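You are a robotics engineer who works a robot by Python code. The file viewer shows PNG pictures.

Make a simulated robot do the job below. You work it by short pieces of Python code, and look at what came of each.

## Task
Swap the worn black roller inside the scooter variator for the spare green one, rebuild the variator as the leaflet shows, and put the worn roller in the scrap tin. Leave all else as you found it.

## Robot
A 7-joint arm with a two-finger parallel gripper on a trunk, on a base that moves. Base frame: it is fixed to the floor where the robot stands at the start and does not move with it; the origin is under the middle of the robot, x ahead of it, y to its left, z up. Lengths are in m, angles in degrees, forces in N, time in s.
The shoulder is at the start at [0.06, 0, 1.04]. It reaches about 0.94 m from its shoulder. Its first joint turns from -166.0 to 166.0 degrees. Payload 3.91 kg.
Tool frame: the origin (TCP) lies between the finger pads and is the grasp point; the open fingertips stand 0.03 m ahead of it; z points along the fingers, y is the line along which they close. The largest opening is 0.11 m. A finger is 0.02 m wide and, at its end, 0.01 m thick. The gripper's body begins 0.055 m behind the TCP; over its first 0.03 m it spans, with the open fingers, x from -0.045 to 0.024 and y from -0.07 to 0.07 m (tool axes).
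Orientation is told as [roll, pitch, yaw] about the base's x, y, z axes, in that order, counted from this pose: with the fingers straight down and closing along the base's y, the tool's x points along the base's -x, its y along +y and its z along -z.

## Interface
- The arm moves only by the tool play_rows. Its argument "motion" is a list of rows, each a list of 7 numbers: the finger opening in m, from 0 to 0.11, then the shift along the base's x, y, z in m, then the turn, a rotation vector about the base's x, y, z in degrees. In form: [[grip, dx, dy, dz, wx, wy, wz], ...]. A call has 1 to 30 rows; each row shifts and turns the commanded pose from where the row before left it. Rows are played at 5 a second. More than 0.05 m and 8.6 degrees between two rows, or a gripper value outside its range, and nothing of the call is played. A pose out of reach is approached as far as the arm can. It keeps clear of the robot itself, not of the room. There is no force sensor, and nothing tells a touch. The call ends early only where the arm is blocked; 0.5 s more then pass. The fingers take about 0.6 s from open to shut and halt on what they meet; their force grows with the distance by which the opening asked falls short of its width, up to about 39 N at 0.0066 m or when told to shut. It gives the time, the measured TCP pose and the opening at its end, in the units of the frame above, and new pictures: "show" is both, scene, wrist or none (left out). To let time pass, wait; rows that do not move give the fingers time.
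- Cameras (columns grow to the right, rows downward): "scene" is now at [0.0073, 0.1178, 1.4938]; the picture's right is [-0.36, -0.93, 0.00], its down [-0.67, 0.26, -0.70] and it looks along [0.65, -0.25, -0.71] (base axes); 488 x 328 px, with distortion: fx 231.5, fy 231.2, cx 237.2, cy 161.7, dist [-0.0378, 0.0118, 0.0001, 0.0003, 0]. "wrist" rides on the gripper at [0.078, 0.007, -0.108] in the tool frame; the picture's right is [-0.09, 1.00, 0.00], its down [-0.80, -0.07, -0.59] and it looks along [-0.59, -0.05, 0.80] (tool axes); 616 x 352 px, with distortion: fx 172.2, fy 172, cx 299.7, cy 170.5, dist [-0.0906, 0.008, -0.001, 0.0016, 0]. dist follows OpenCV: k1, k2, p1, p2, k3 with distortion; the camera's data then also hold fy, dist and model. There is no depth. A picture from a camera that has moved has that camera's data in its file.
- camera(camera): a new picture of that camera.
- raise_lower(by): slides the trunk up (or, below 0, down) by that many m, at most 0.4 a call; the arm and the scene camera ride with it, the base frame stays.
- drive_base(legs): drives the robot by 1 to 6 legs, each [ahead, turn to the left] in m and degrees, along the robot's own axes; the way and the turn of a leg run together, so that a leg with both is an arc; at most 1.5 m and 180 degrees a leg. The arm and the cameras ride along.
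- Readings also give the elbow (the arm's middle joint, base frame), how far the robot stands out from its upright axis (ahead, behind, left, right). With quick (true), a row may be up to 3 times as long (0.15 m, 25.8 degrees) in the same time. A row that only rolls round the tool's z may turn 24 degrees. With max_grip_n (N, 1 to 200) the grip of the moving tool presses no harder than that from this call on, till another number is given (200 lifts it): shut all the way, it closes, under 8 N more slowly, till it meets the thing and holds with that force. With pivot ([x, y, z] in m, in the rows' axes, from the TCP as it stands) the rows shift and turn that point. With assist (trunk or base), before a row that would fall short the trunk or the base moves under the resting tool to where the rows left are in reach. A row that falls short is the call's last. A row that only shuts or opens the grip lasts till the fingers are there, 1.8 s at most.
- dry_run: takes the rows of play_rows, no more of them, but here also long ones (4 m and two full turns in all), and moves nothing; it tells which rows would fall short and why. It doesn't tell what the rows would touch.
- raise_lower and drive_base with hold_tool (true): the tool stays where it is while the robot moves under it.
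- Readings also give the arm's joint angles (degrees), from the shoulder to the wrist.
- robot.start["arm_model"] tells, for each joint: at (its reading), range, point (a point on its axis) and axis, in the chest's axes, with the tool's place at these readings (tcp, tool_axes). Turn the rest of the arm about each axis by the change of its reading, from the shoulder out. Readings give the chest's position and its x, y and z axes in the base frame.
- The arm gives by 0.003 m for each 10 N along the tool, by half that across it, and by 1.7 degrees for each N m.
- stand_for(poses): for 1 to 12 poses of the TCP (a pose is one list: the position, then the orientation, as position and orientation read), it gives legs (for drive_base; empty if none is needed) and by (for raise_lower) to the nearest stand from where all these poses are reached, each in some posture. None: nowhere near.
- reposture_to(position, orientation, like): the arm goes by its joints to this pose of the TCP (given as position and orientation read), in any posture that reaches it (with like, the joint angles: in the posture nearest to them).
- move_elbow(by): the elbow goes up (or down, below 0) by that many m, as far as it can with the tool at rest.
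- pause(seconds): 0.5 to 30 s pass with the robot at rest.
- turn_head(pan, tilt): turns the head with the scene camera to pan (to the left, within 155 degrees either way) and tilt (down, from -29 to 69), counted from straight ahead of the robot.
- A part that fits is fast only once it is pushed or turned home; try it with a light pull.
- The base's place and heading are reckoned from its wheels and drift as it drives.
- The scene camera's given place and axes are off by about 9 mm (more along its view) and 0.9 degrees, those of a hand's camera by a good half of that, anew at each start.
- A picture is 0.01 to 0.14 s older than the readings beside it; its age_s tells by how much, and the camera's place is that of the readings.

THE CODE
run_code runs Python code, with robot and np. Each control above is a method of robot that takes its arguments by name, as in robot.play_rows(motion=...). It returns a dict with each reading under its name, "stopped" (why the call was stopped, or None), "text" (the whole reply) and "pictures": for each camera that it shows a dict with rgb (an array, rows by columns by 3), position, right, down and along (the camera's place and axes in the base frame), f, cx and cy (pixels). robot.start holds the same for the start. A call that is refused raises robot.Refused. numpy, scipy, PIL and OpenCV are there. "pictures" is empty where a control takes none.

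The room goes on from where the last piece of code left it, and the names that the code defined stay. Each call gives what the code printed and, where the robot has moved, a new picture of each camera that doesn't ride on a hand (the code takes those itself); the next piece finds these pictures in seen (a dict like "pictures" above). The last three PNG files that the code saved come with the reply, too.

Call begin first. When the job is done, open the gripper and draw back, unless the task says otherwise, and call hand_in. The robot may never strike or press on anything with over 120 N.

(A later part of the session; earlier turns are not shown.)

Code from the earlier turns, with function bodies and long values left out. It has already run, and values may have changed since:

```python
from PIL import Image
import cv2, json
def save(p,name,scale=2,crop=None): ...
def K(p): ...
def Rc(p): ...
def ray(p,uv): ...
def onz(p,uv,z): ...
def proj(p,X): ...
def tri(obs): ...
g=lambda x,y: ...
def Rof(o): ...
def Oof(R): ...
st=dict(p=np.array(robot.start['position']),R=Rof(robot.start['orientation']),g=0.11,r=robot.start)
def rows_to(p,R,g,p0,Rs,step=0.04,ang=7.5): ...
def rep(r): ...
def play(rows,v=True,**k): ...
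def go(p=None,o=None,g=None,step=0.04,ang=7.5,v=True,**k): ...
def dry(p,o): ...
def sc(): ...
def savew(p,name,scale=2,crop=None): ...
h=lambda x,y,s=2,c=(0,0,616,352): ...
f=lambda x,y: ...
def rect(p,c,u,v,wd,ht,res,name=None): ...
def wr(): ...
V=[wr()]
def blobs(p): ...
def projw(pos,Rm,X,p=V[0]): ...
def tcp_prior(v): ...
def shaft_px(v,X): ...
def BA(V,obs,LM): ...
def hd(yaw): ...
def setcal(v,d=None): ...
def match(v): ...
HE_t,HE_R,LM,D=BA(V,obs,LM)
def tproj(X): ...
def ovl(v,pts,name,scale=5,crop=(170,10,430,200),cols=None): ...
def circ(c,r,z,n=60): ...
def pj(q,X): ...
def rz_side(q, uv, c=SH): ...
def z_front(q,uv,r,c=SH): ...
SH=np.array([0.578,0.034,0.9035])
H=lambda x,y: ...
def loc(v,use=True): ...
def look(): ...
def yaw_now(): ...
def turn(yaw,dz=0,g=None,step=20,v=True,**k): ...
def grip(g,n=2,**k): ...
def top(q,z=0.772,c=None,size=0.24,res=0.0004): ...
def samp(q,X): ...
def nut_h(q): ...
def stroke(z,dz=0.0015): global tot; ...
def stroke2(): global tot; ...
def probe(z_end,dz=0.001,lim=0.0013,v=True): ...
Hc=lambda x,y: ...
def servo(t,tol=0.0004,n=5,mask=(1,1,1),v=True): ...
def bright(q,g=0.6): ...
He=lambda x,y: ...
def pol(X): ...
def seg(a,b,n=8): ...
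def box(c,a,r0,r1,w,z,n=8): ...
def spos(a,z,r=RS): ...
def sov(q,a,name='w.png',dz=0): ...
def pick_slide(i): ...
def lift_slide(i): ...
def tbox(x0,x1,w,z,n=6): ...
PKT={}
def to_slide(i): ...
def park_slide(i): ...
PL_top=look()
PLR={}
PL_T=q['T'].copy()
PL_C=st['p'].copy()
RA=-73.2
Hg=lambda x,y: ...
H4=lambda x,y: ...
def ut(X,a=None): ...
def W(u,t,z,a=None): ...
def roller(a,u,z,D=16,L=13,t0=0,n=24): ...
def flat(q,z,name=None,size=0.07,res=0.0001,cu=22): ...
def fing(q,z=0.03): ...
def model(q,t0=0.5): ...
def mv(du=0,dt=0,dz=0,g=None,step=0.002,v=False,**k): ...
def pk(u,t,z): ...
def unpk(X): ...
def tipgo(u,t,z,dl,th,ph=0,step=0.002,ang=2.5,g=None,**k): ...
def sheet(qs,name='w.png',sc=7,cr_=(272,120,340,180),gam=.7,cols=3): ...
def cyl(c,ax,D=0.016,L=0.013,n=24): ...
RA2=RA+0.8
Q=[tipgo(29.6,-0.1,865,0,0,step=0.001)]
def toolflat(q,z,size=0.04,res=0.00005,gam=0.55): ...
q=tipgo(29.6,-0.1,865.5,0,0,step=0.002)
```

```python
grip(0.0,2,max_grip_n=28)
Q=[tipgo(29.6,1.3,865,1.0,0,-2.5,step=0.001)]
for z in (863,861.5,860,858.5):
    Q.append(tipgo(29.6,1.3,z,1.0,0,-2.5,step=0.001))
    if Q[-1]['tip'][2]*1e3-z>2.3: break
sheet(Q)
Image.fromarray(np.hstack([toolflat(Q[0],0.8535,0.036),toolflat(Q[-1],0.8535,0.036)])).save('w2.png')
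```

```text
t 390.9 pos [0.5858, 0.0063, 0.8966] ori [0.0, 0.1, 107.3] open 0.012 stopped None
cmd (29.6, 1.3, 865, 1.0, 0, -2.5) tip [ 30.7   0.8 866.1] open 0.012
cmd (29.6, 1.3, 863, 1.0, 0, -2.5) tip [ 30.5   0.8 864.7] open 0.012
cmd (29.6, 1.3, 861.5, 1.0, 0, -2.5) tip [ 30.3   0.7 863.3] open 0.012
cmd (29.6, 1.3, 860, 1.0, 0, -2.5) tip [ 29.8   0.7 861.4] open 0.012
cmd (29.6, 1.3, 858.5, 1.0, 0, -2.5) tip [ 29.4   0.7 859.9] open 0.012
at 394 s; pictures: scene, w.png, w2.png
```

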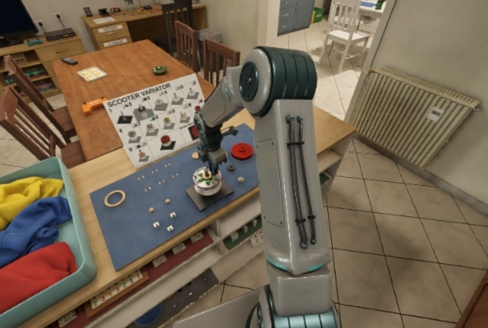

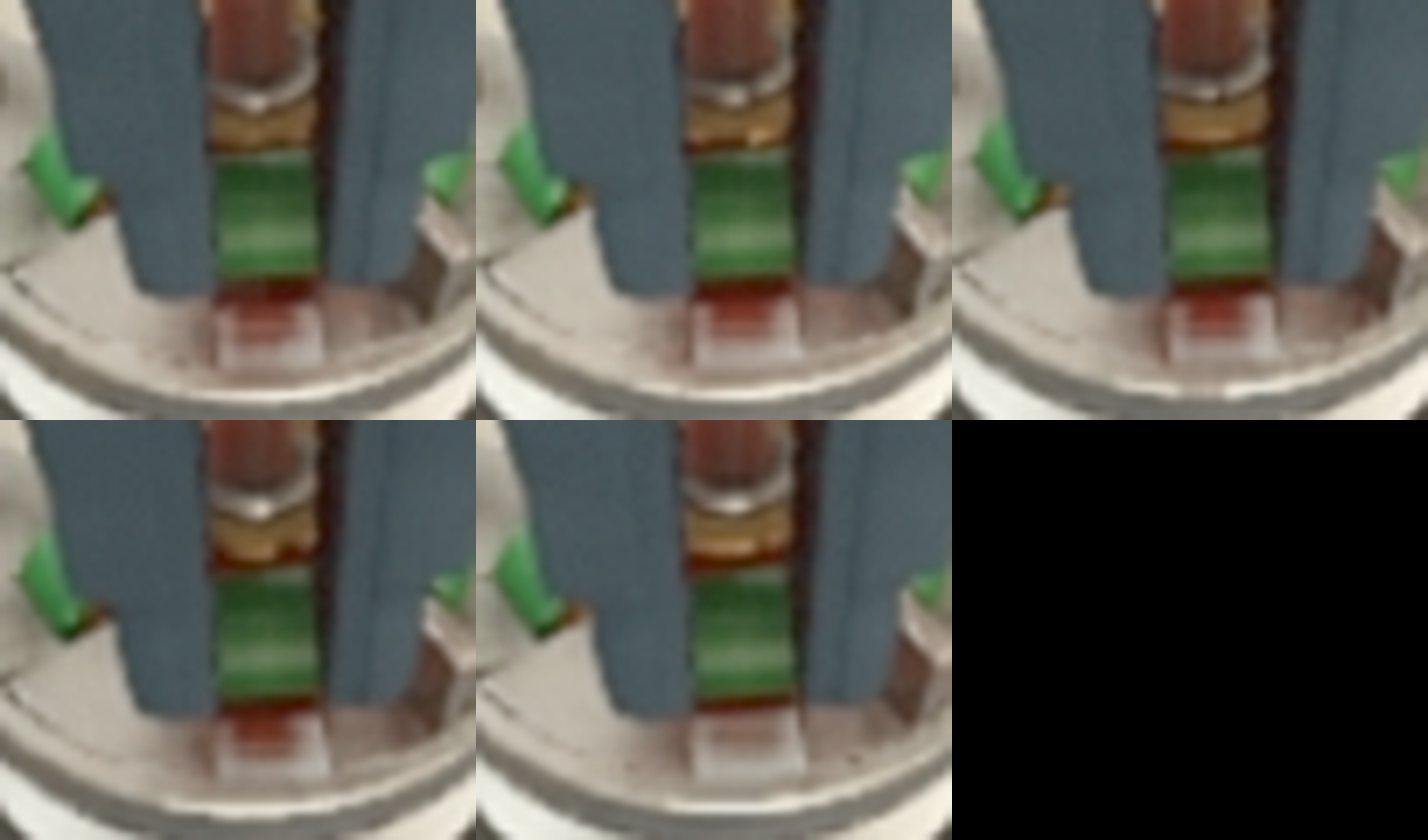

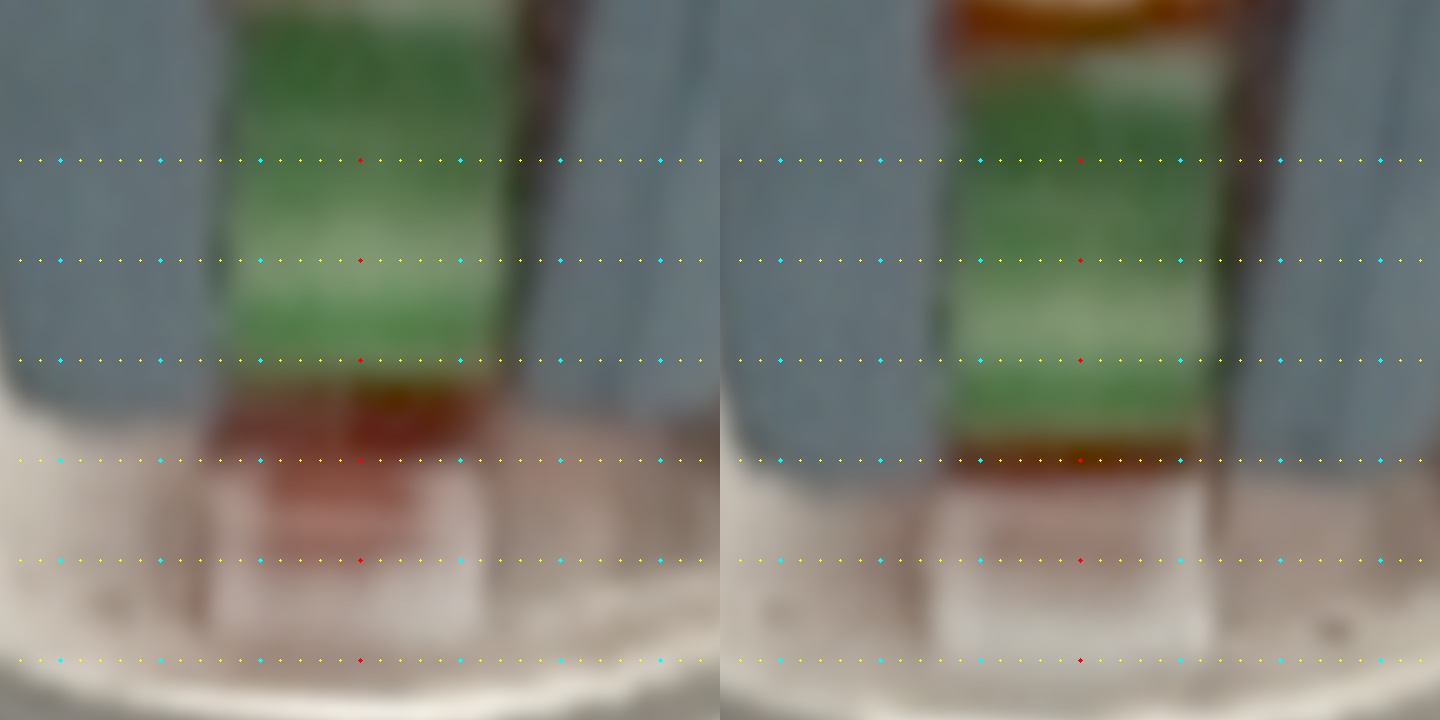

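```python
Q=[tipgo(29.6,1.0,856.5,1.0,0,-1.5,step=0.001)]
Q.append(tipgo(29.6,0.8,854.6,1.0,0,-1.0,step=0.001))
if Q[-1]['tip'][2]<0.8578:
    Q.append(tipgo(29.6,0.0,855.0,1.0,0,-1.0,g=0.0162)); grip(0.0162,2); Q.append(look())
    go(st['p']+[0,0,0.008],step=0.002,v=False); Q.append(look())
sheet(Q)
```

```text
cmd (29.6, 1.0, 856.5, 1.0, 0, -1.5) tip [ 30.1   0.8 857.7] open 0.012
cmd (29.6, 0.8, 854.6, 1.0, 0, -1.0) tip [ 29.7   0.1 855.5] open 0.012
cmd (29.6, 0.0, 855.0, 1.0, 0, -1.0) tip [ 29.9  -0.5 856.1] open 0.0161
t 396.7 pos [0.5854, 0.0056, 0.8867] ori [-1.0, 0.2, 108.3] open 0.016 stopped None
at 398 s; pictures: scene, w.png
```

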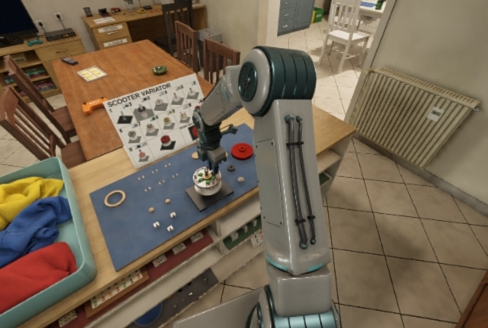

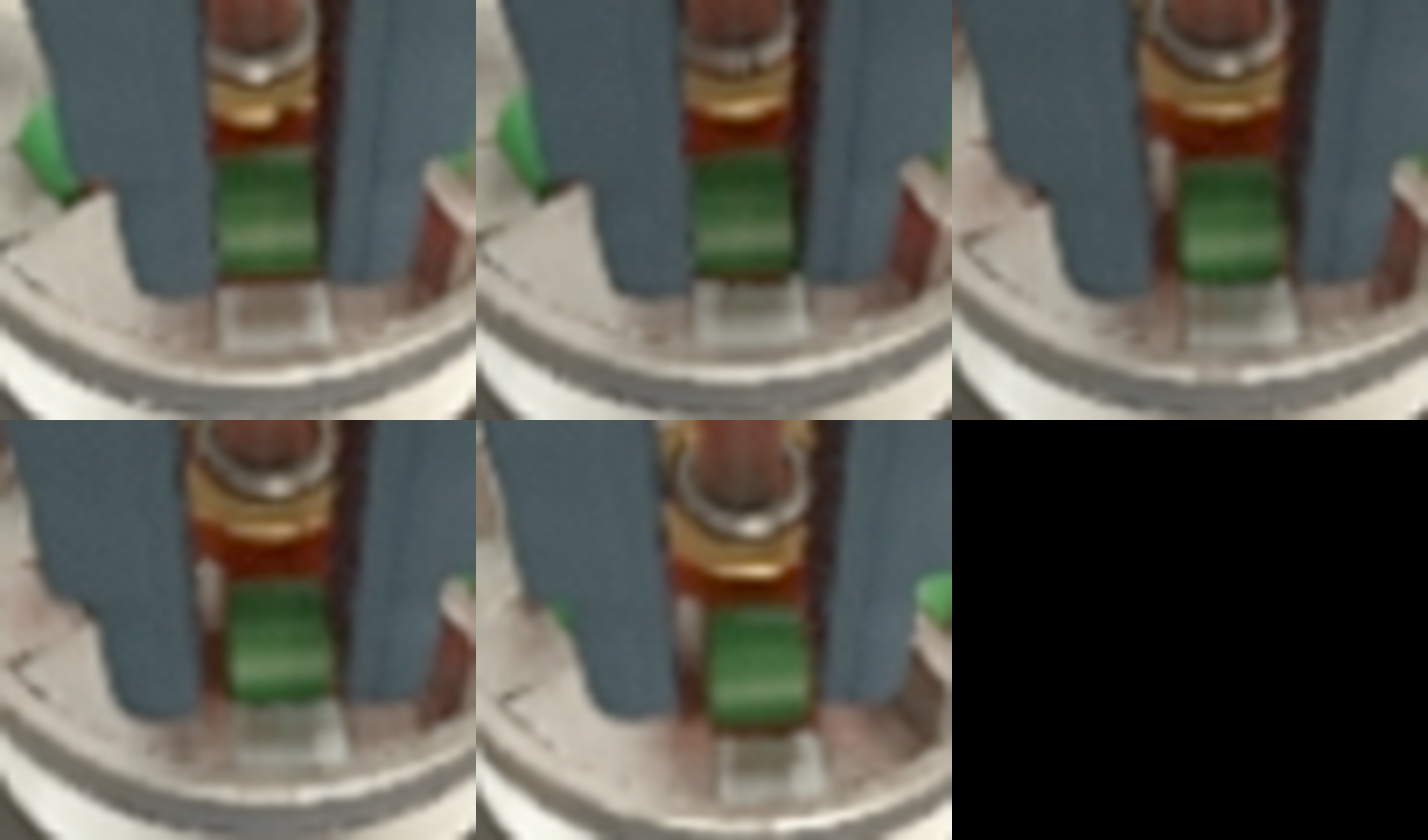

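```python
go(st['p']+[0,0,0.016]-hd(RA+90)*0.0015,step=0.003,v=False); go(pk(20,0,950),[0,0,106.8],step=0.015,v=False); st['yaw']=106.8
go(spos(RA,0.94,-0.05),g=0.11,v=False); G6=look()
turn(16.8,v=False); go(np.array([SH[0],SH[1],0.94])+0.055*hd(16.8),v=False); G7=look()
Image.fromarray(np.hstack([flat(x,853.5,size=0.11,res=0.00015,cu=0) for x in (G6,G7)])).save('w.png')
go(np.array([SH[0],SH[1],0.95]),v=False)
go(np.array([SH[0],SH[1],0.905])-0.005*hd(16.8),[0,-25,16.8],step=0.02); G8=look(); savew(G8,'w2.png',10,(240,50,375,180))
go(np.array([SH[0],SH[1],0.95]),[0,0,16.8],step=0.02,v=False)
```

```text
t 405.8 pos [0.5741, 0.031, 0.9086] ori [-0.1, -25.1, 16.8] open 0.1101 stopped None
at 407 s; pictures: scene, w.png, w2.png
```

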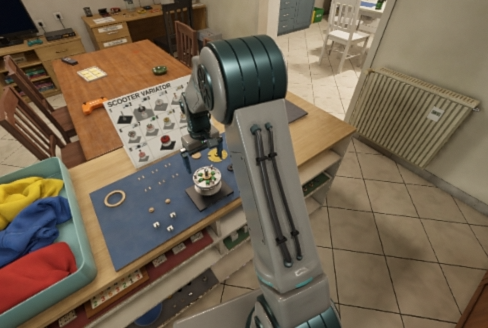

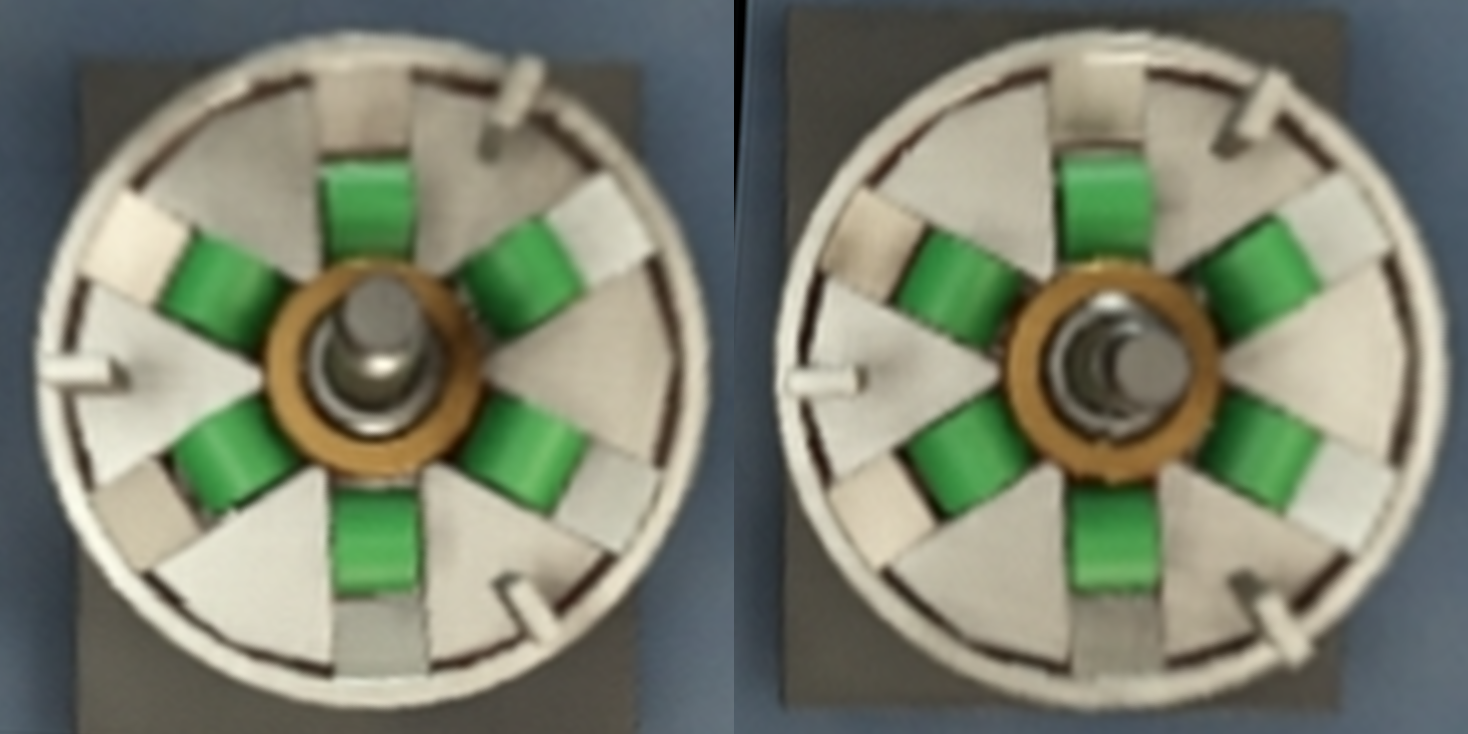

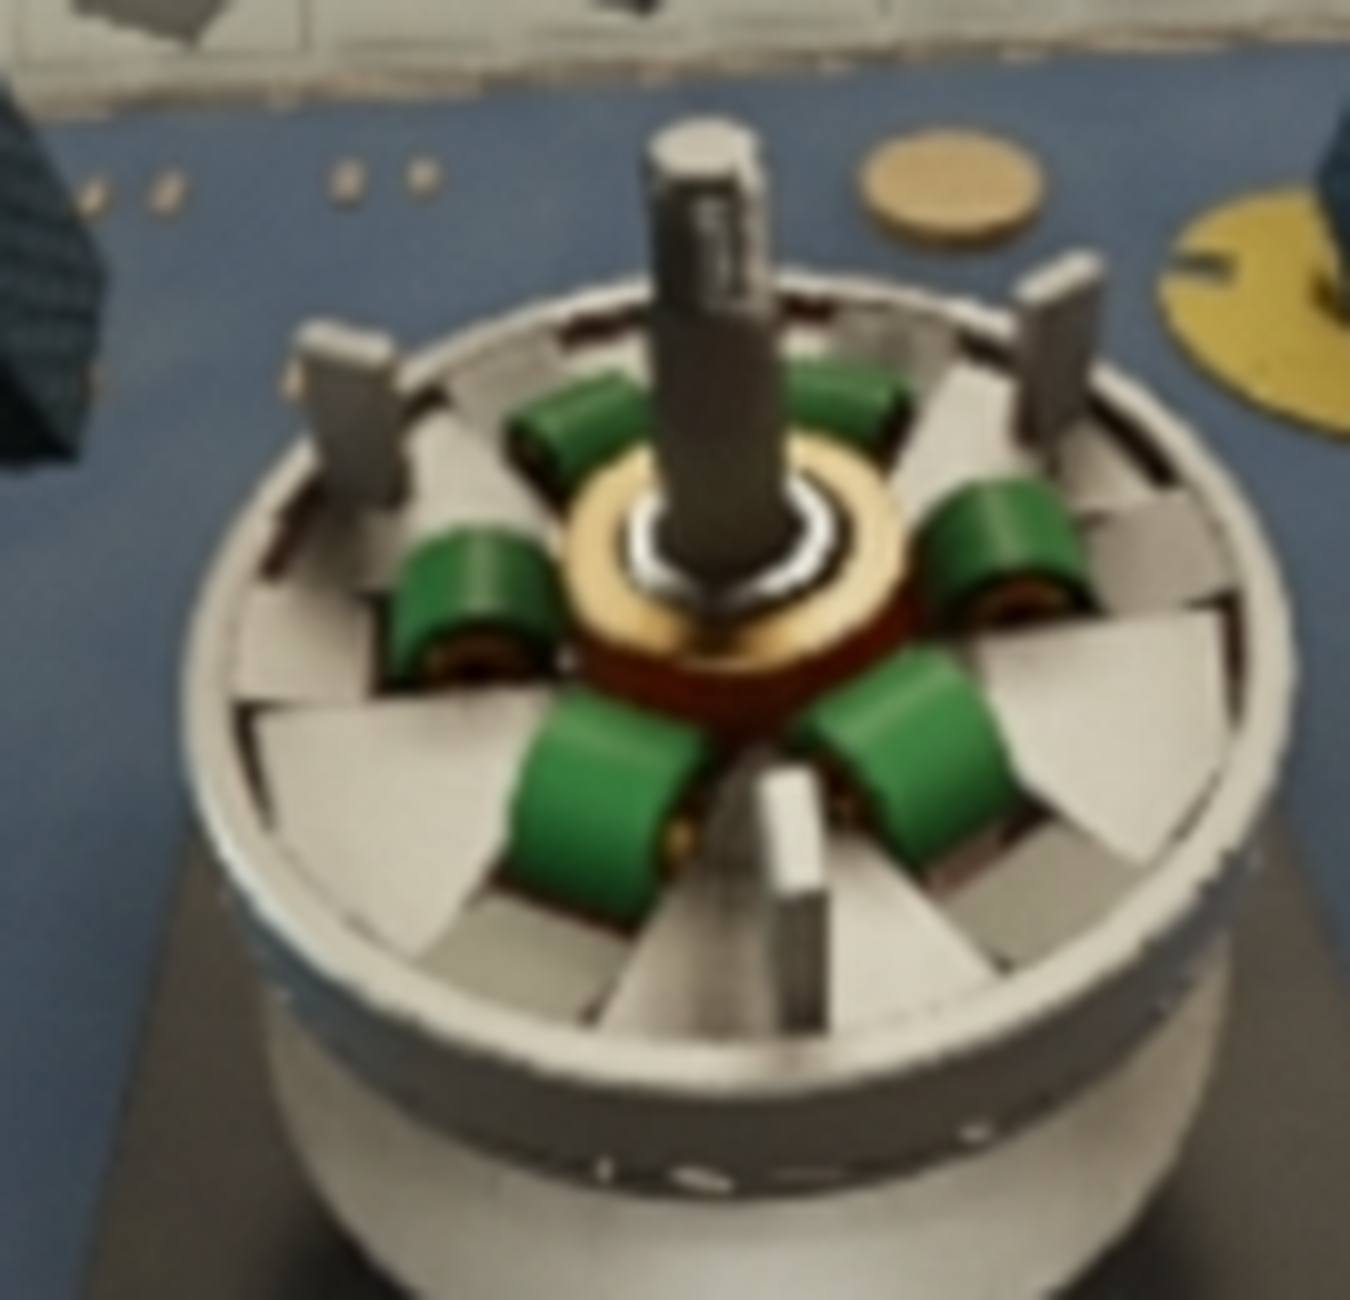

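```python
st['yaw']=16.8
go([PL_T[0],PL_T[1],0.95],g=0.042,v=False); go([PL_C[0]-0.001,PL_C[1],0.83],step=0.03,v=False); go([PL_C[0]-0.001,PL_C[1],0.801],step=0.008,v=False)
qa=servo(PL_T+[0,0,0.0002],n=4)
def hubov(q,r1=.014,r2=.0065,z=0.0222,sc=12,cr_=(272,115,342,180),name=None,gam=1):
    a=np.linspace(0,2*np.pi,36,endpoint=False)
    return ovl(bright(q,gam),[tproj(np.c_[r*np.cos(a),r*np.sin(a),np.full(36,z)]) for r in (r1,r2)],name,sc,cr_)
Image.fromarray(np.hstack([hubov(x,sc=9,cr_=(270,95,345,175)) for x in (PLR['up42'],qa)])).save('w.png')
```

```text
servo 3 [ 0.7706 -0.0549  0.7969] err [-1.1249 -0.1461  0.8513] cmd [ 0.771  -0.0548  0.795 ]
at 414 s; pictures: scene, w.png
```

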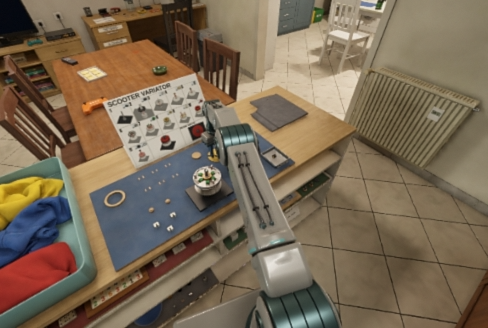

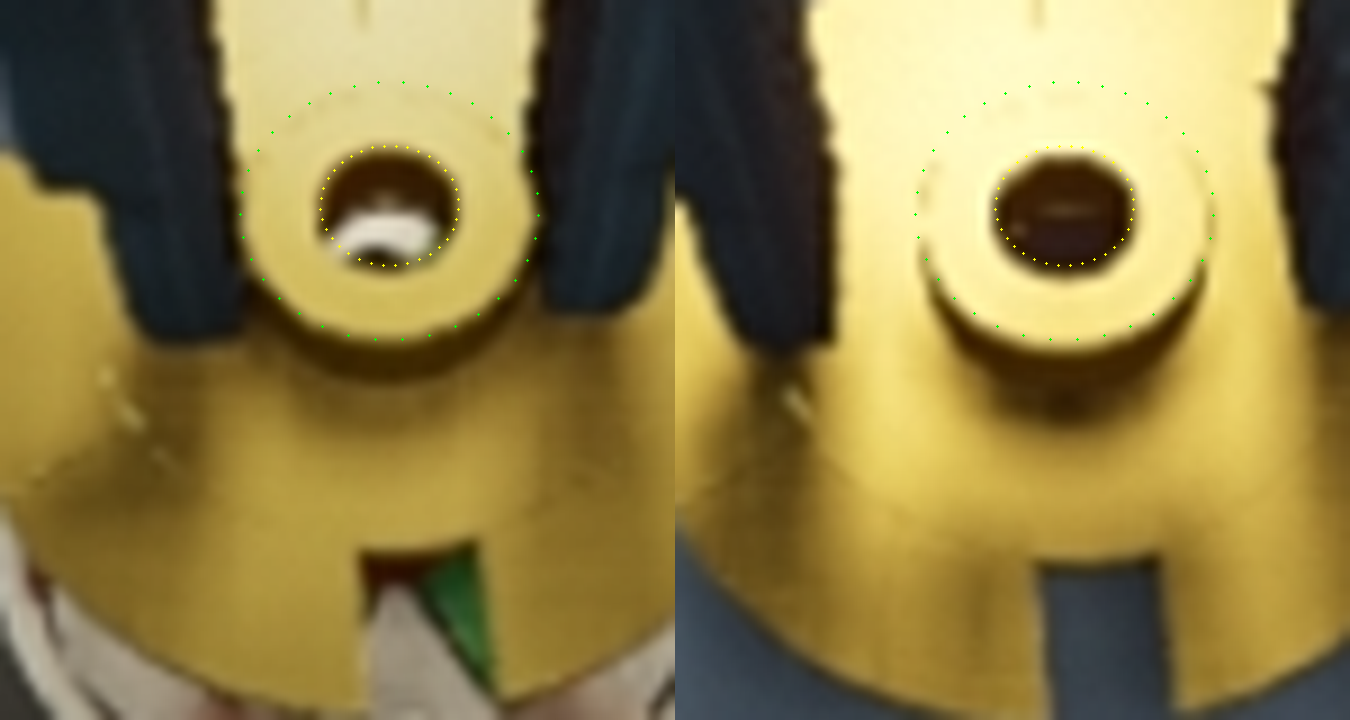

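```python
def gray(q): return cv2.cvtColor(q['rgb'],cv2.COLOR_RGB2GRAY).astype('f4')
def shift(ref,cur,box,m=8,up=8,ch=None):
    # sub-pixel shift of the patch box=(x0,y0,x1,y1) of ref within cur
    gg=lambda q:(gray(q) if ch is None else q['rgb'][...,ch].astype('f4'))
    x0,y0,x1,y1=box; A=cv2.resize(gg(ref),None,fx=up,fy=up,interpolation=cv2.INTER_CUBIC)[y0*up:y1*up,x0*up:x1*up]
    B=cv2.resize(gg(cur),None,fx=up,fy=up,interpolation=cv2.INTER_CUBIC)[(y0-m)*up:(y1+m)*up,(x0-m)*up:(x1+m)*up]
    r=cv2.matchTemplate(B,A,cv2.TM_CCOEFF_NORMED); _,mx,_,l=cv2.minMaxLoc(r); return np.array(l)/up-m,mx
def toolpt(uv,z):
    n=cv2.undistortPointsIter(np.array([[uv]],float),K(V[0]),np.array(V[0]['dist'],float),None,None,(3,100,1e-9))[0,0]
    d=HE_R@np.array([n[0],n[1],1]); return HE_t+d*(z-HE_t[2])/d[2]
def vshift(ref,cur,box,z,**k):
    s,mx=shift(ref,cur,box,**k); c=np.array([(box[0]+box[2])/2,(box[1]+box[3])/2]); d=toolpt(c+s,z)-toolpt(c,z); return d,mx
def vservo(ref,box,z,zt,tol=0.00035,n=6,**k):
    for i in range(n):
        q=look(); d,mx=vshift(ref,q,box,z,**k); e=q['TR']@d; ez=zt-q['T'][2]
        print('  vs',(d*1e3).round(2),round(mx,2),'z',q['T'][2].round(4))
        if np.abs(d).max()<tol and abs(ez)<0.0007: return q
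        e[2]=ez*0.6 if abs(ez)>0.0005 else 0; go(st['p']+e*0.75,v=False)
    return look()
qa=vservo(PLR['grip'] if False else PLR['up42'],(290,112,314,162),0.027,0.7976) if False else None
print(tproj([[0,0,.0222],[.03,0,.032]]))
qa=vservo(PLR['up42'],(291,136,313,163),0.0222,0.7976)
grip(0.0,3,max_grip_n=7); grip(0.0,1,max_grip_n=20); qb=look(); go(st['p']+[0,0,0.01],step=0.003); qc=look(); print(vshift(PLR['up42'],qc,(291,136,313,163),0.0222))
Image.fromarray(np.hstack([hubov(x,sc=9,cr_=(270,90,345,175)) for x in (PLR['up42'],qc)])).save('w.png')
```

```text
[[301.1757 151.8184]
 [298.1286 113.1302]]
  vs [ 1.08 -0.02  0.  ] 0.8 z 0.7969
  vs [0.12 0.01 0.  ] 0.8 z 0.7979
t 416.2 pos [0.77, -0.0559, 0.7977] ori [0.2, 0.0, 16.7] open 0.0276 stopped None
t 417.0 pos [0.77, -0.0559, 0.7977] ori [0.2, 0.0, 16.7] open 0.0274 stopped None
t 418.2 pos [0.7699, -0.0559, 0.8082] ori [0.2, 0.0, 16.7] open 0.0274 stopped None
(array([0.0001, 0.0001, 0.    ]), 0.7918989062309265)
at 418 s; pictures: scene, w.png
```

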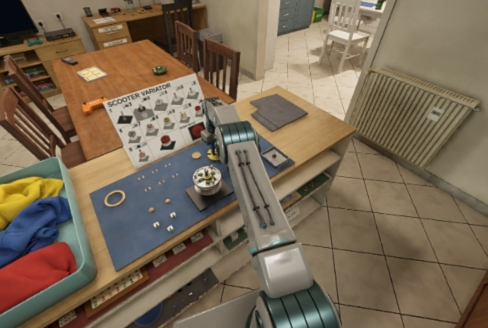

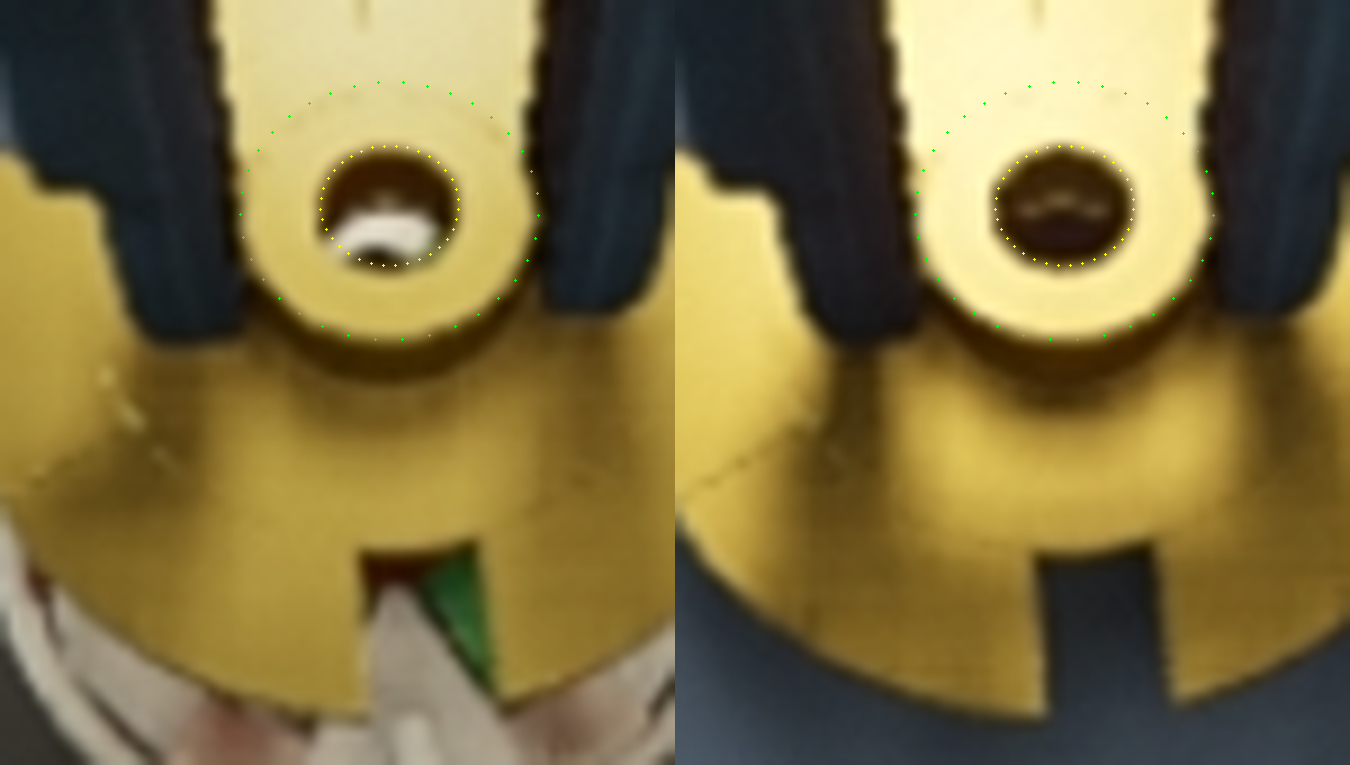

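```python
AX=np.array([0.5781,0.0339])
go([st['p'][0],st['p'][1],0.96],step=0.025,v=False); go([*AX,0.96],[0,0,18.5],step=0.025,v=False); st['yaw']=18.5
go([*AX,0.945],step=0.005,v=False); Q=[servo([*AX,0.943],n=5)]; print(Q[0].get('n'))
def descend(zs,xy,lim=0.0028,corr=True):
    out=[]
    for z in zs:
        go([st['p'][0],st['p'][1],z],step=0.0012,v=False); q=look(); out.append(q); e=q['T']-np.array([*xy,z]); print(round(z,4),(e*1e3).round(1),q.get('n'))
        if e[2]>lim: print('LAG'); break
        if corr and np.abs(e[:2]).max()>0.0005: go(st['p']-np.r_[e[:2]*0.6,0],v=False)
    return out
Q+=descend([0.939,0.936,0.932,0.928],AX)
sheet(Q,sc=6,cr_=(268,85,346,180),gam=1)
```

```text
servo 2 [0.5783 0.034  0.9431] err [-0.1925 -0.0956 -0.0961] cmd [0.5785 0.034  0.9412]
4
0.939 [ 0.2 -0.7  2.2] 4
0.936 [-1.4  0.5  2.3] 4
0.932 [ 0.  -0.5  2.1] 4
0.928 [ 0.3 -0.7  2.4] 4
at 430 s; pictures: scene, w.png
```

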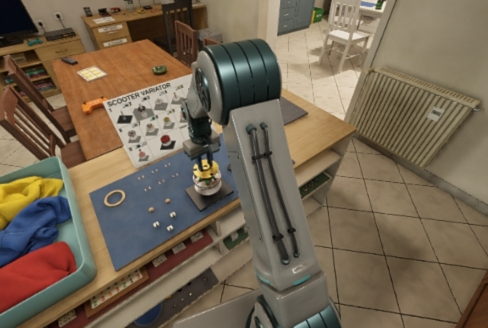

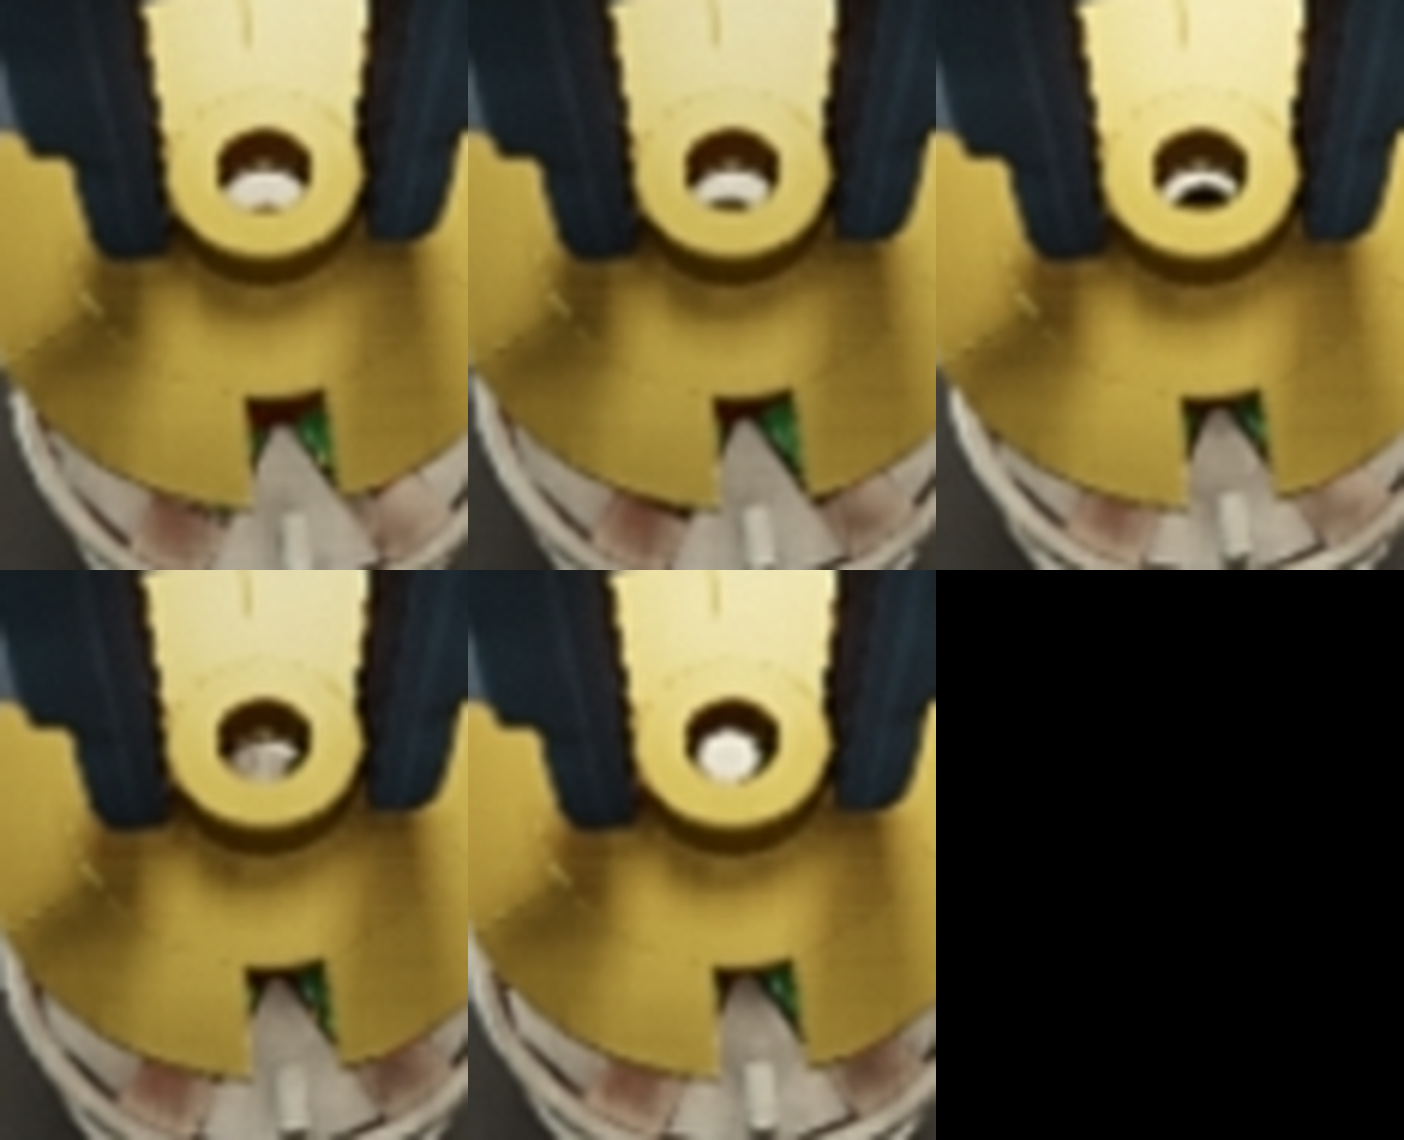

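```python
Q=descend([0.926,0.924,0.922,0.919,0.915,0.910],AX,lim=0.0036)
sheet(Q,sc=6,cr_=(268,85,346,180),gam=1)
```

```text
0.926 [ 0.2 -0.2  2.1] 4
0.924 [1.  0.1 2.1] 4
0.922 [0.4 1.  1.6] 4
0.919 [-0.6  0.4  2.3] 4
0.915 [ 0.1 -0.5  2.5] 4
0.91 [-0.3 -0.7  1.8] 4
at 437 s; pictures: scene, w.png
```

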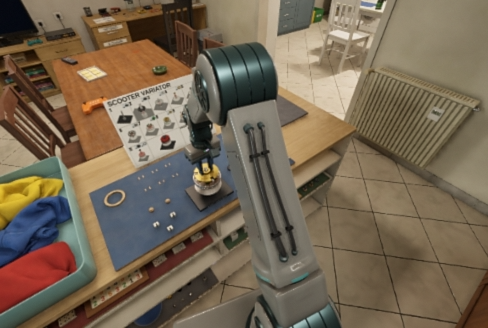

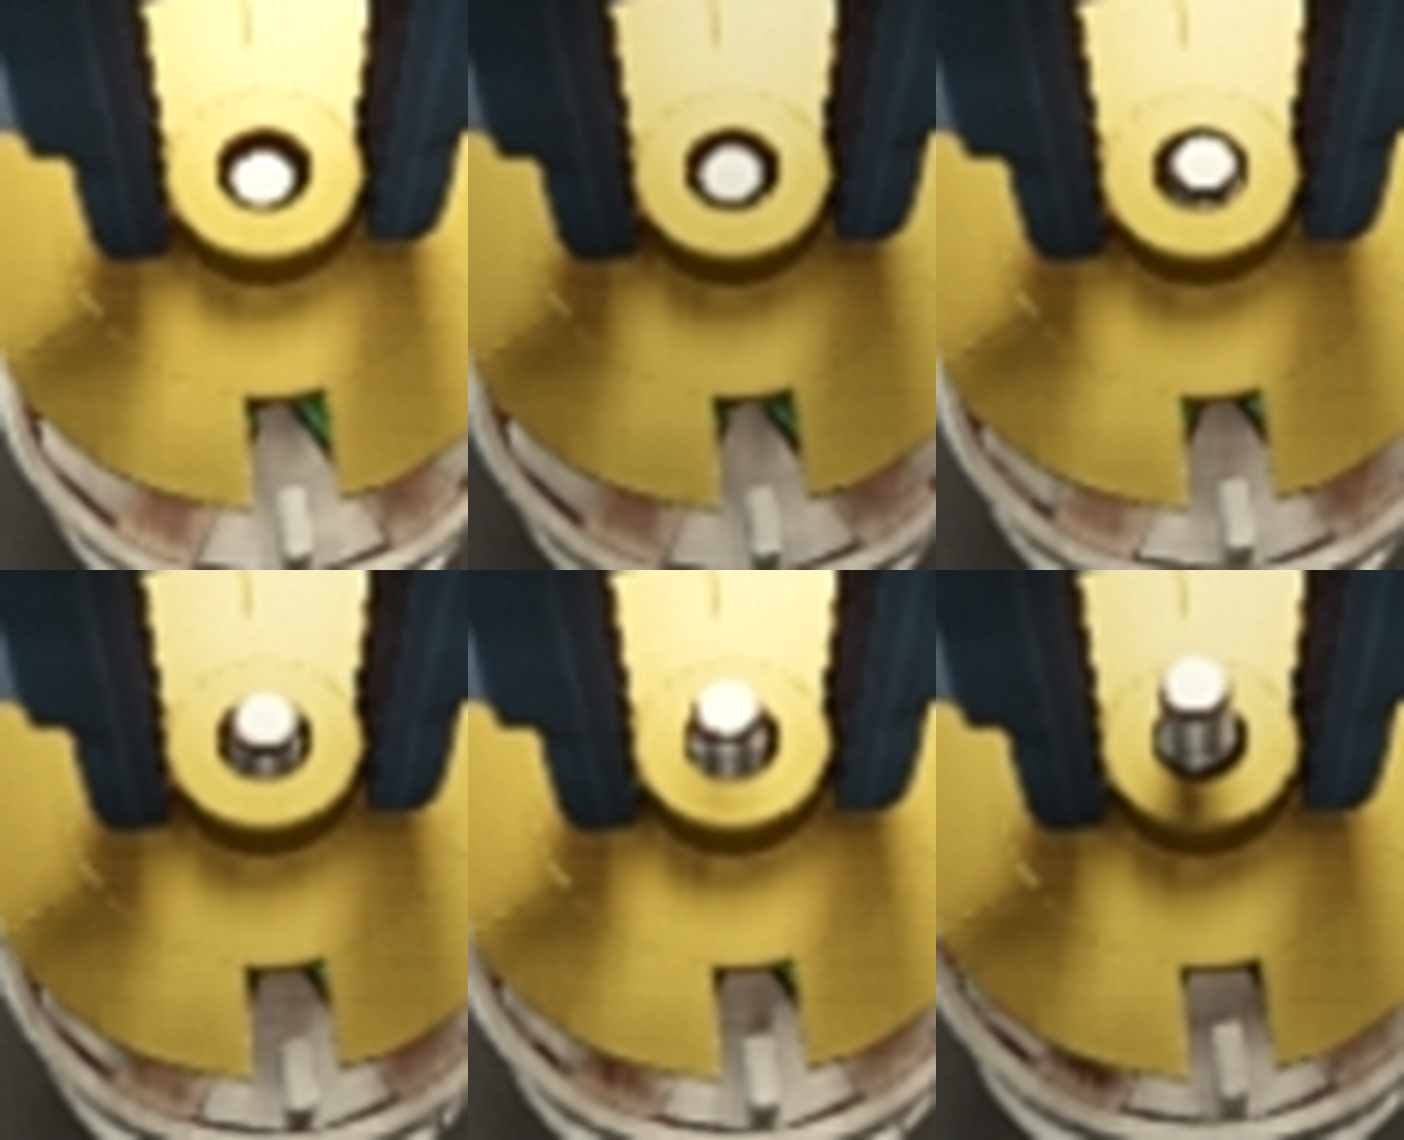

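```python
Q=descend([0.905,0.901,0.898,0.8965,0.8955],AX,lim=0.0034)
Image.fromarray(np.hstack([ovl(x,[],None,6,(250,70,365,185)) for x in (PLR['grip'],Q[-1])])).save('w.png')
```

```text
0.905 [-0.2 -0.9  2.8] 4
0.901 [0.7 0.3 3.3] 4
0.898 [-0.2  0.   2.8] 4
0.8965 [-0.9  0.6  3.5] 4
LAG
at 442 s; pictures: scene, w.png
```

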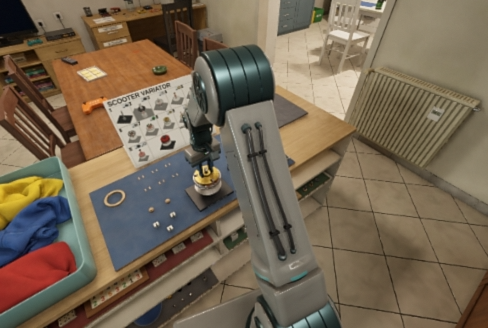

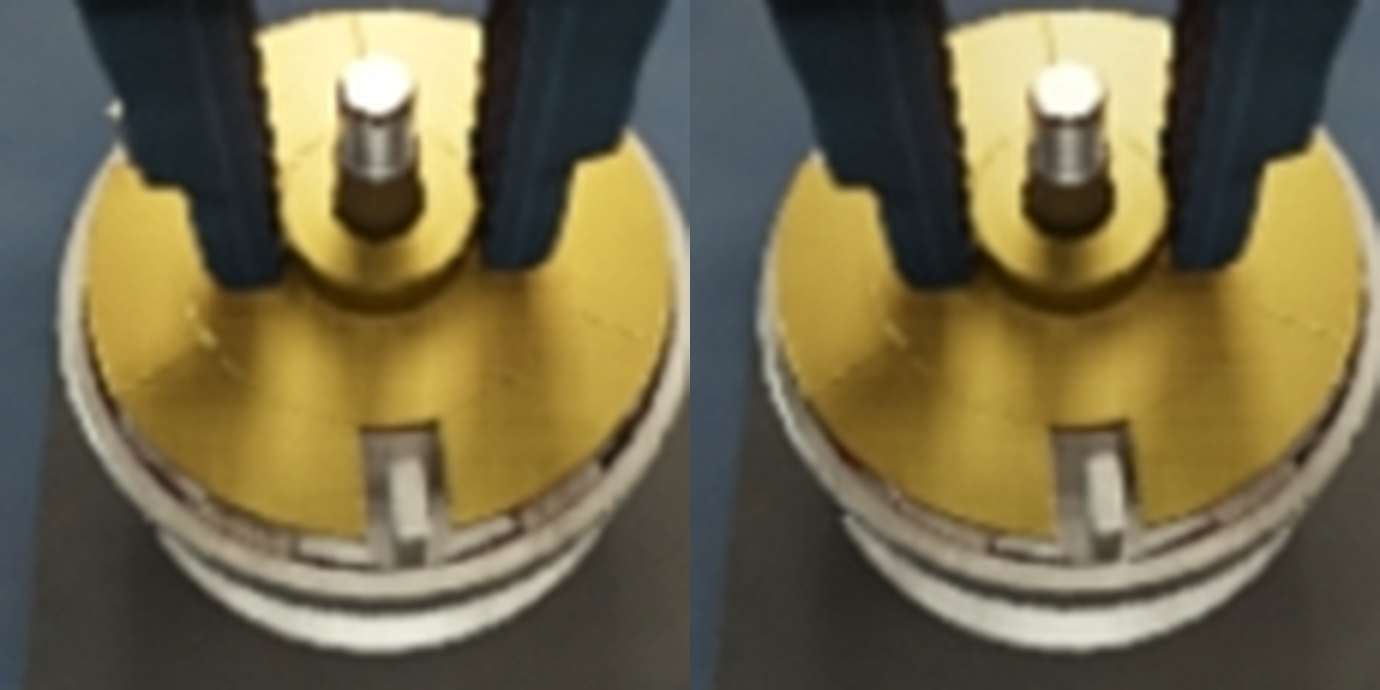

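```python
go(st['p']+[0.0004,-0.0009,-0.0015],v=False); qa=look(); print(qa['T'],st['p'])
go(st['p']+[0,0,-0.001],v=False); qb=look(); print(qb['T'],st['p'])
print(vshift(PLR['grip'],qb,(294,164,311,180),-0.004))
go(st['p']+[0,0,0.0025],v=False); grip(0.04,2,v=False); go(st['p']+[0,0,0.05],step=0.008,v=False)
go([SH[0]+0.03,SH[1]+0.009,0.95],[0,0,16.8],g=0.11,v=False); st['yaw']=16.8; grip(0.11,1,v=False); q=look(); PL_top2=q
Image.fromarray(np.hstack([top(x,0.867,size=0.11,res=0.00016) for x in (PL_top,q)])).save('w.png')
Image.fromarray(np.hstack([ovl(x,[],None,6,(250,70,365,185)) for x in (PLR['grip'],qb)])).save('w2.png')
```

```text
[0.5783 0.0339 0.8981] [0.5789 0.0338 0.895 ]
[0.5782 0.0338 0.8979] [0.5789 0.0338 0.894 ]
(array([0.0001, 0.0002, 0.    ]), 0.9819250702857971)
at 447 s; pictures: scene, w.png, w2.png
```

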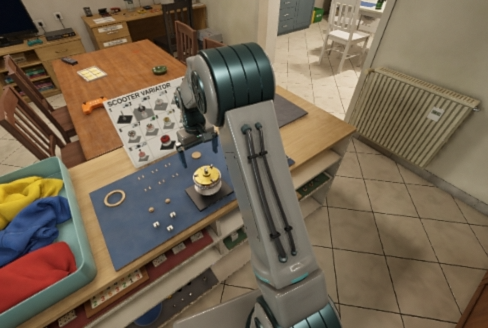

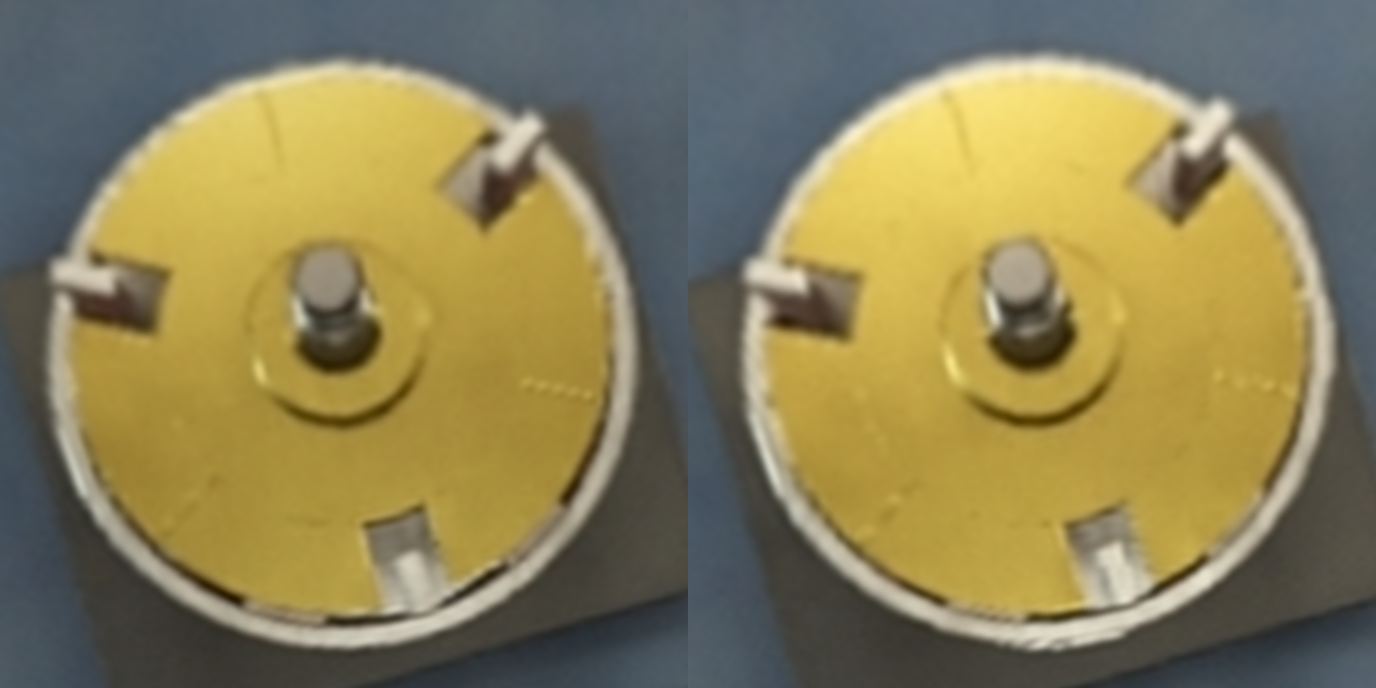

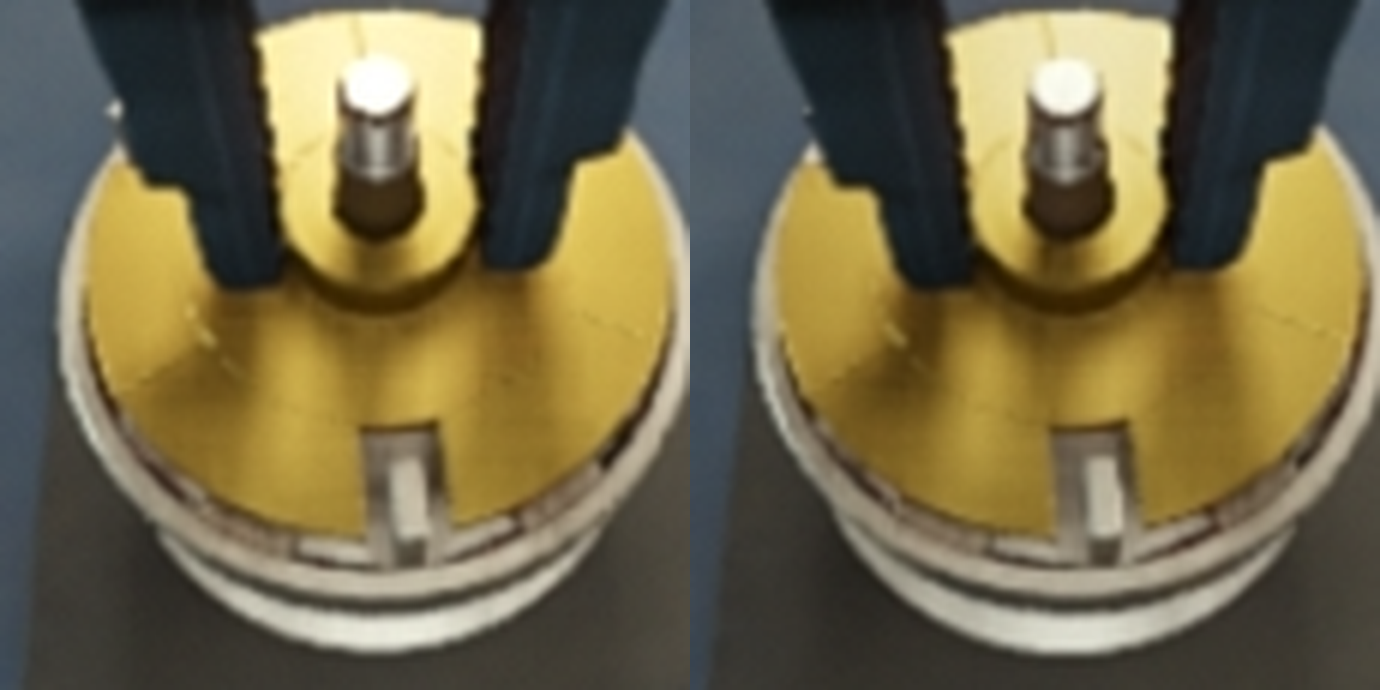

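```python
SBOX=(289,135,312,161)
def fetch_slide(i):
    ref,c=PKT[i]
    go([st['p'][0],st['p'][1],0.95],g=0.03,v=False); turn(16.8,v=False); go([c[0],c[1],0.95],v=False); go([c[0],c[1],0.83],step=0.03,v=False); go([c[0],c[1],0.806],step=0.008,v=False)
    go([c[0],c[1],0.7968],step=0.003,v=False)
    qa=vservo(ref,(292,136,309,156),0.026,0.7978,tol=0.0004,ch=0)
    grip(0.0,3,max_grip_n=7); qb=look(); go(st['p']+[0,0,0.012],step=0.003,v=False); qc=look()
    d,mx=vshift(ref,qc,(292,136,309,156),0.026,ch=0); print('held offset',d*1e3,mx,'z',qb['T'][2])
    return qa,qb,qc,d
qa,qb,qc,dS=fetch_slide(0)
sheet([PKT[0][0],qa,qc],sc=9,cr_=(280,110,330,170),gam=.8)
```

```text
vs [-0.04 -0.97  0.  ] 0.98 z 0.7991
  vs [-0.93 -0.51  0.  ] 0.97 z 0.7978
  vs [1.61 0.88 0.  ] 0.96 z 0.7987
  vs [ 0.13 -0.1   0.  ] 0.97 z 0.7988
  vs [-1.25 -1.07  0.  ] 0.98 z 0.7977
  vs [0.47 0.15 0.  ] 0.97 z 0.7978
t 460.4 pos [0.5207, 0.1828, 0.7982] ori [0.0, 0.0, 16.4] open 0.0156 stopped None
held offset [0. 0. 0.] 0.9912654757499695 z 0.7977516243927745
at 462 s; pictures: scene, w.png
```

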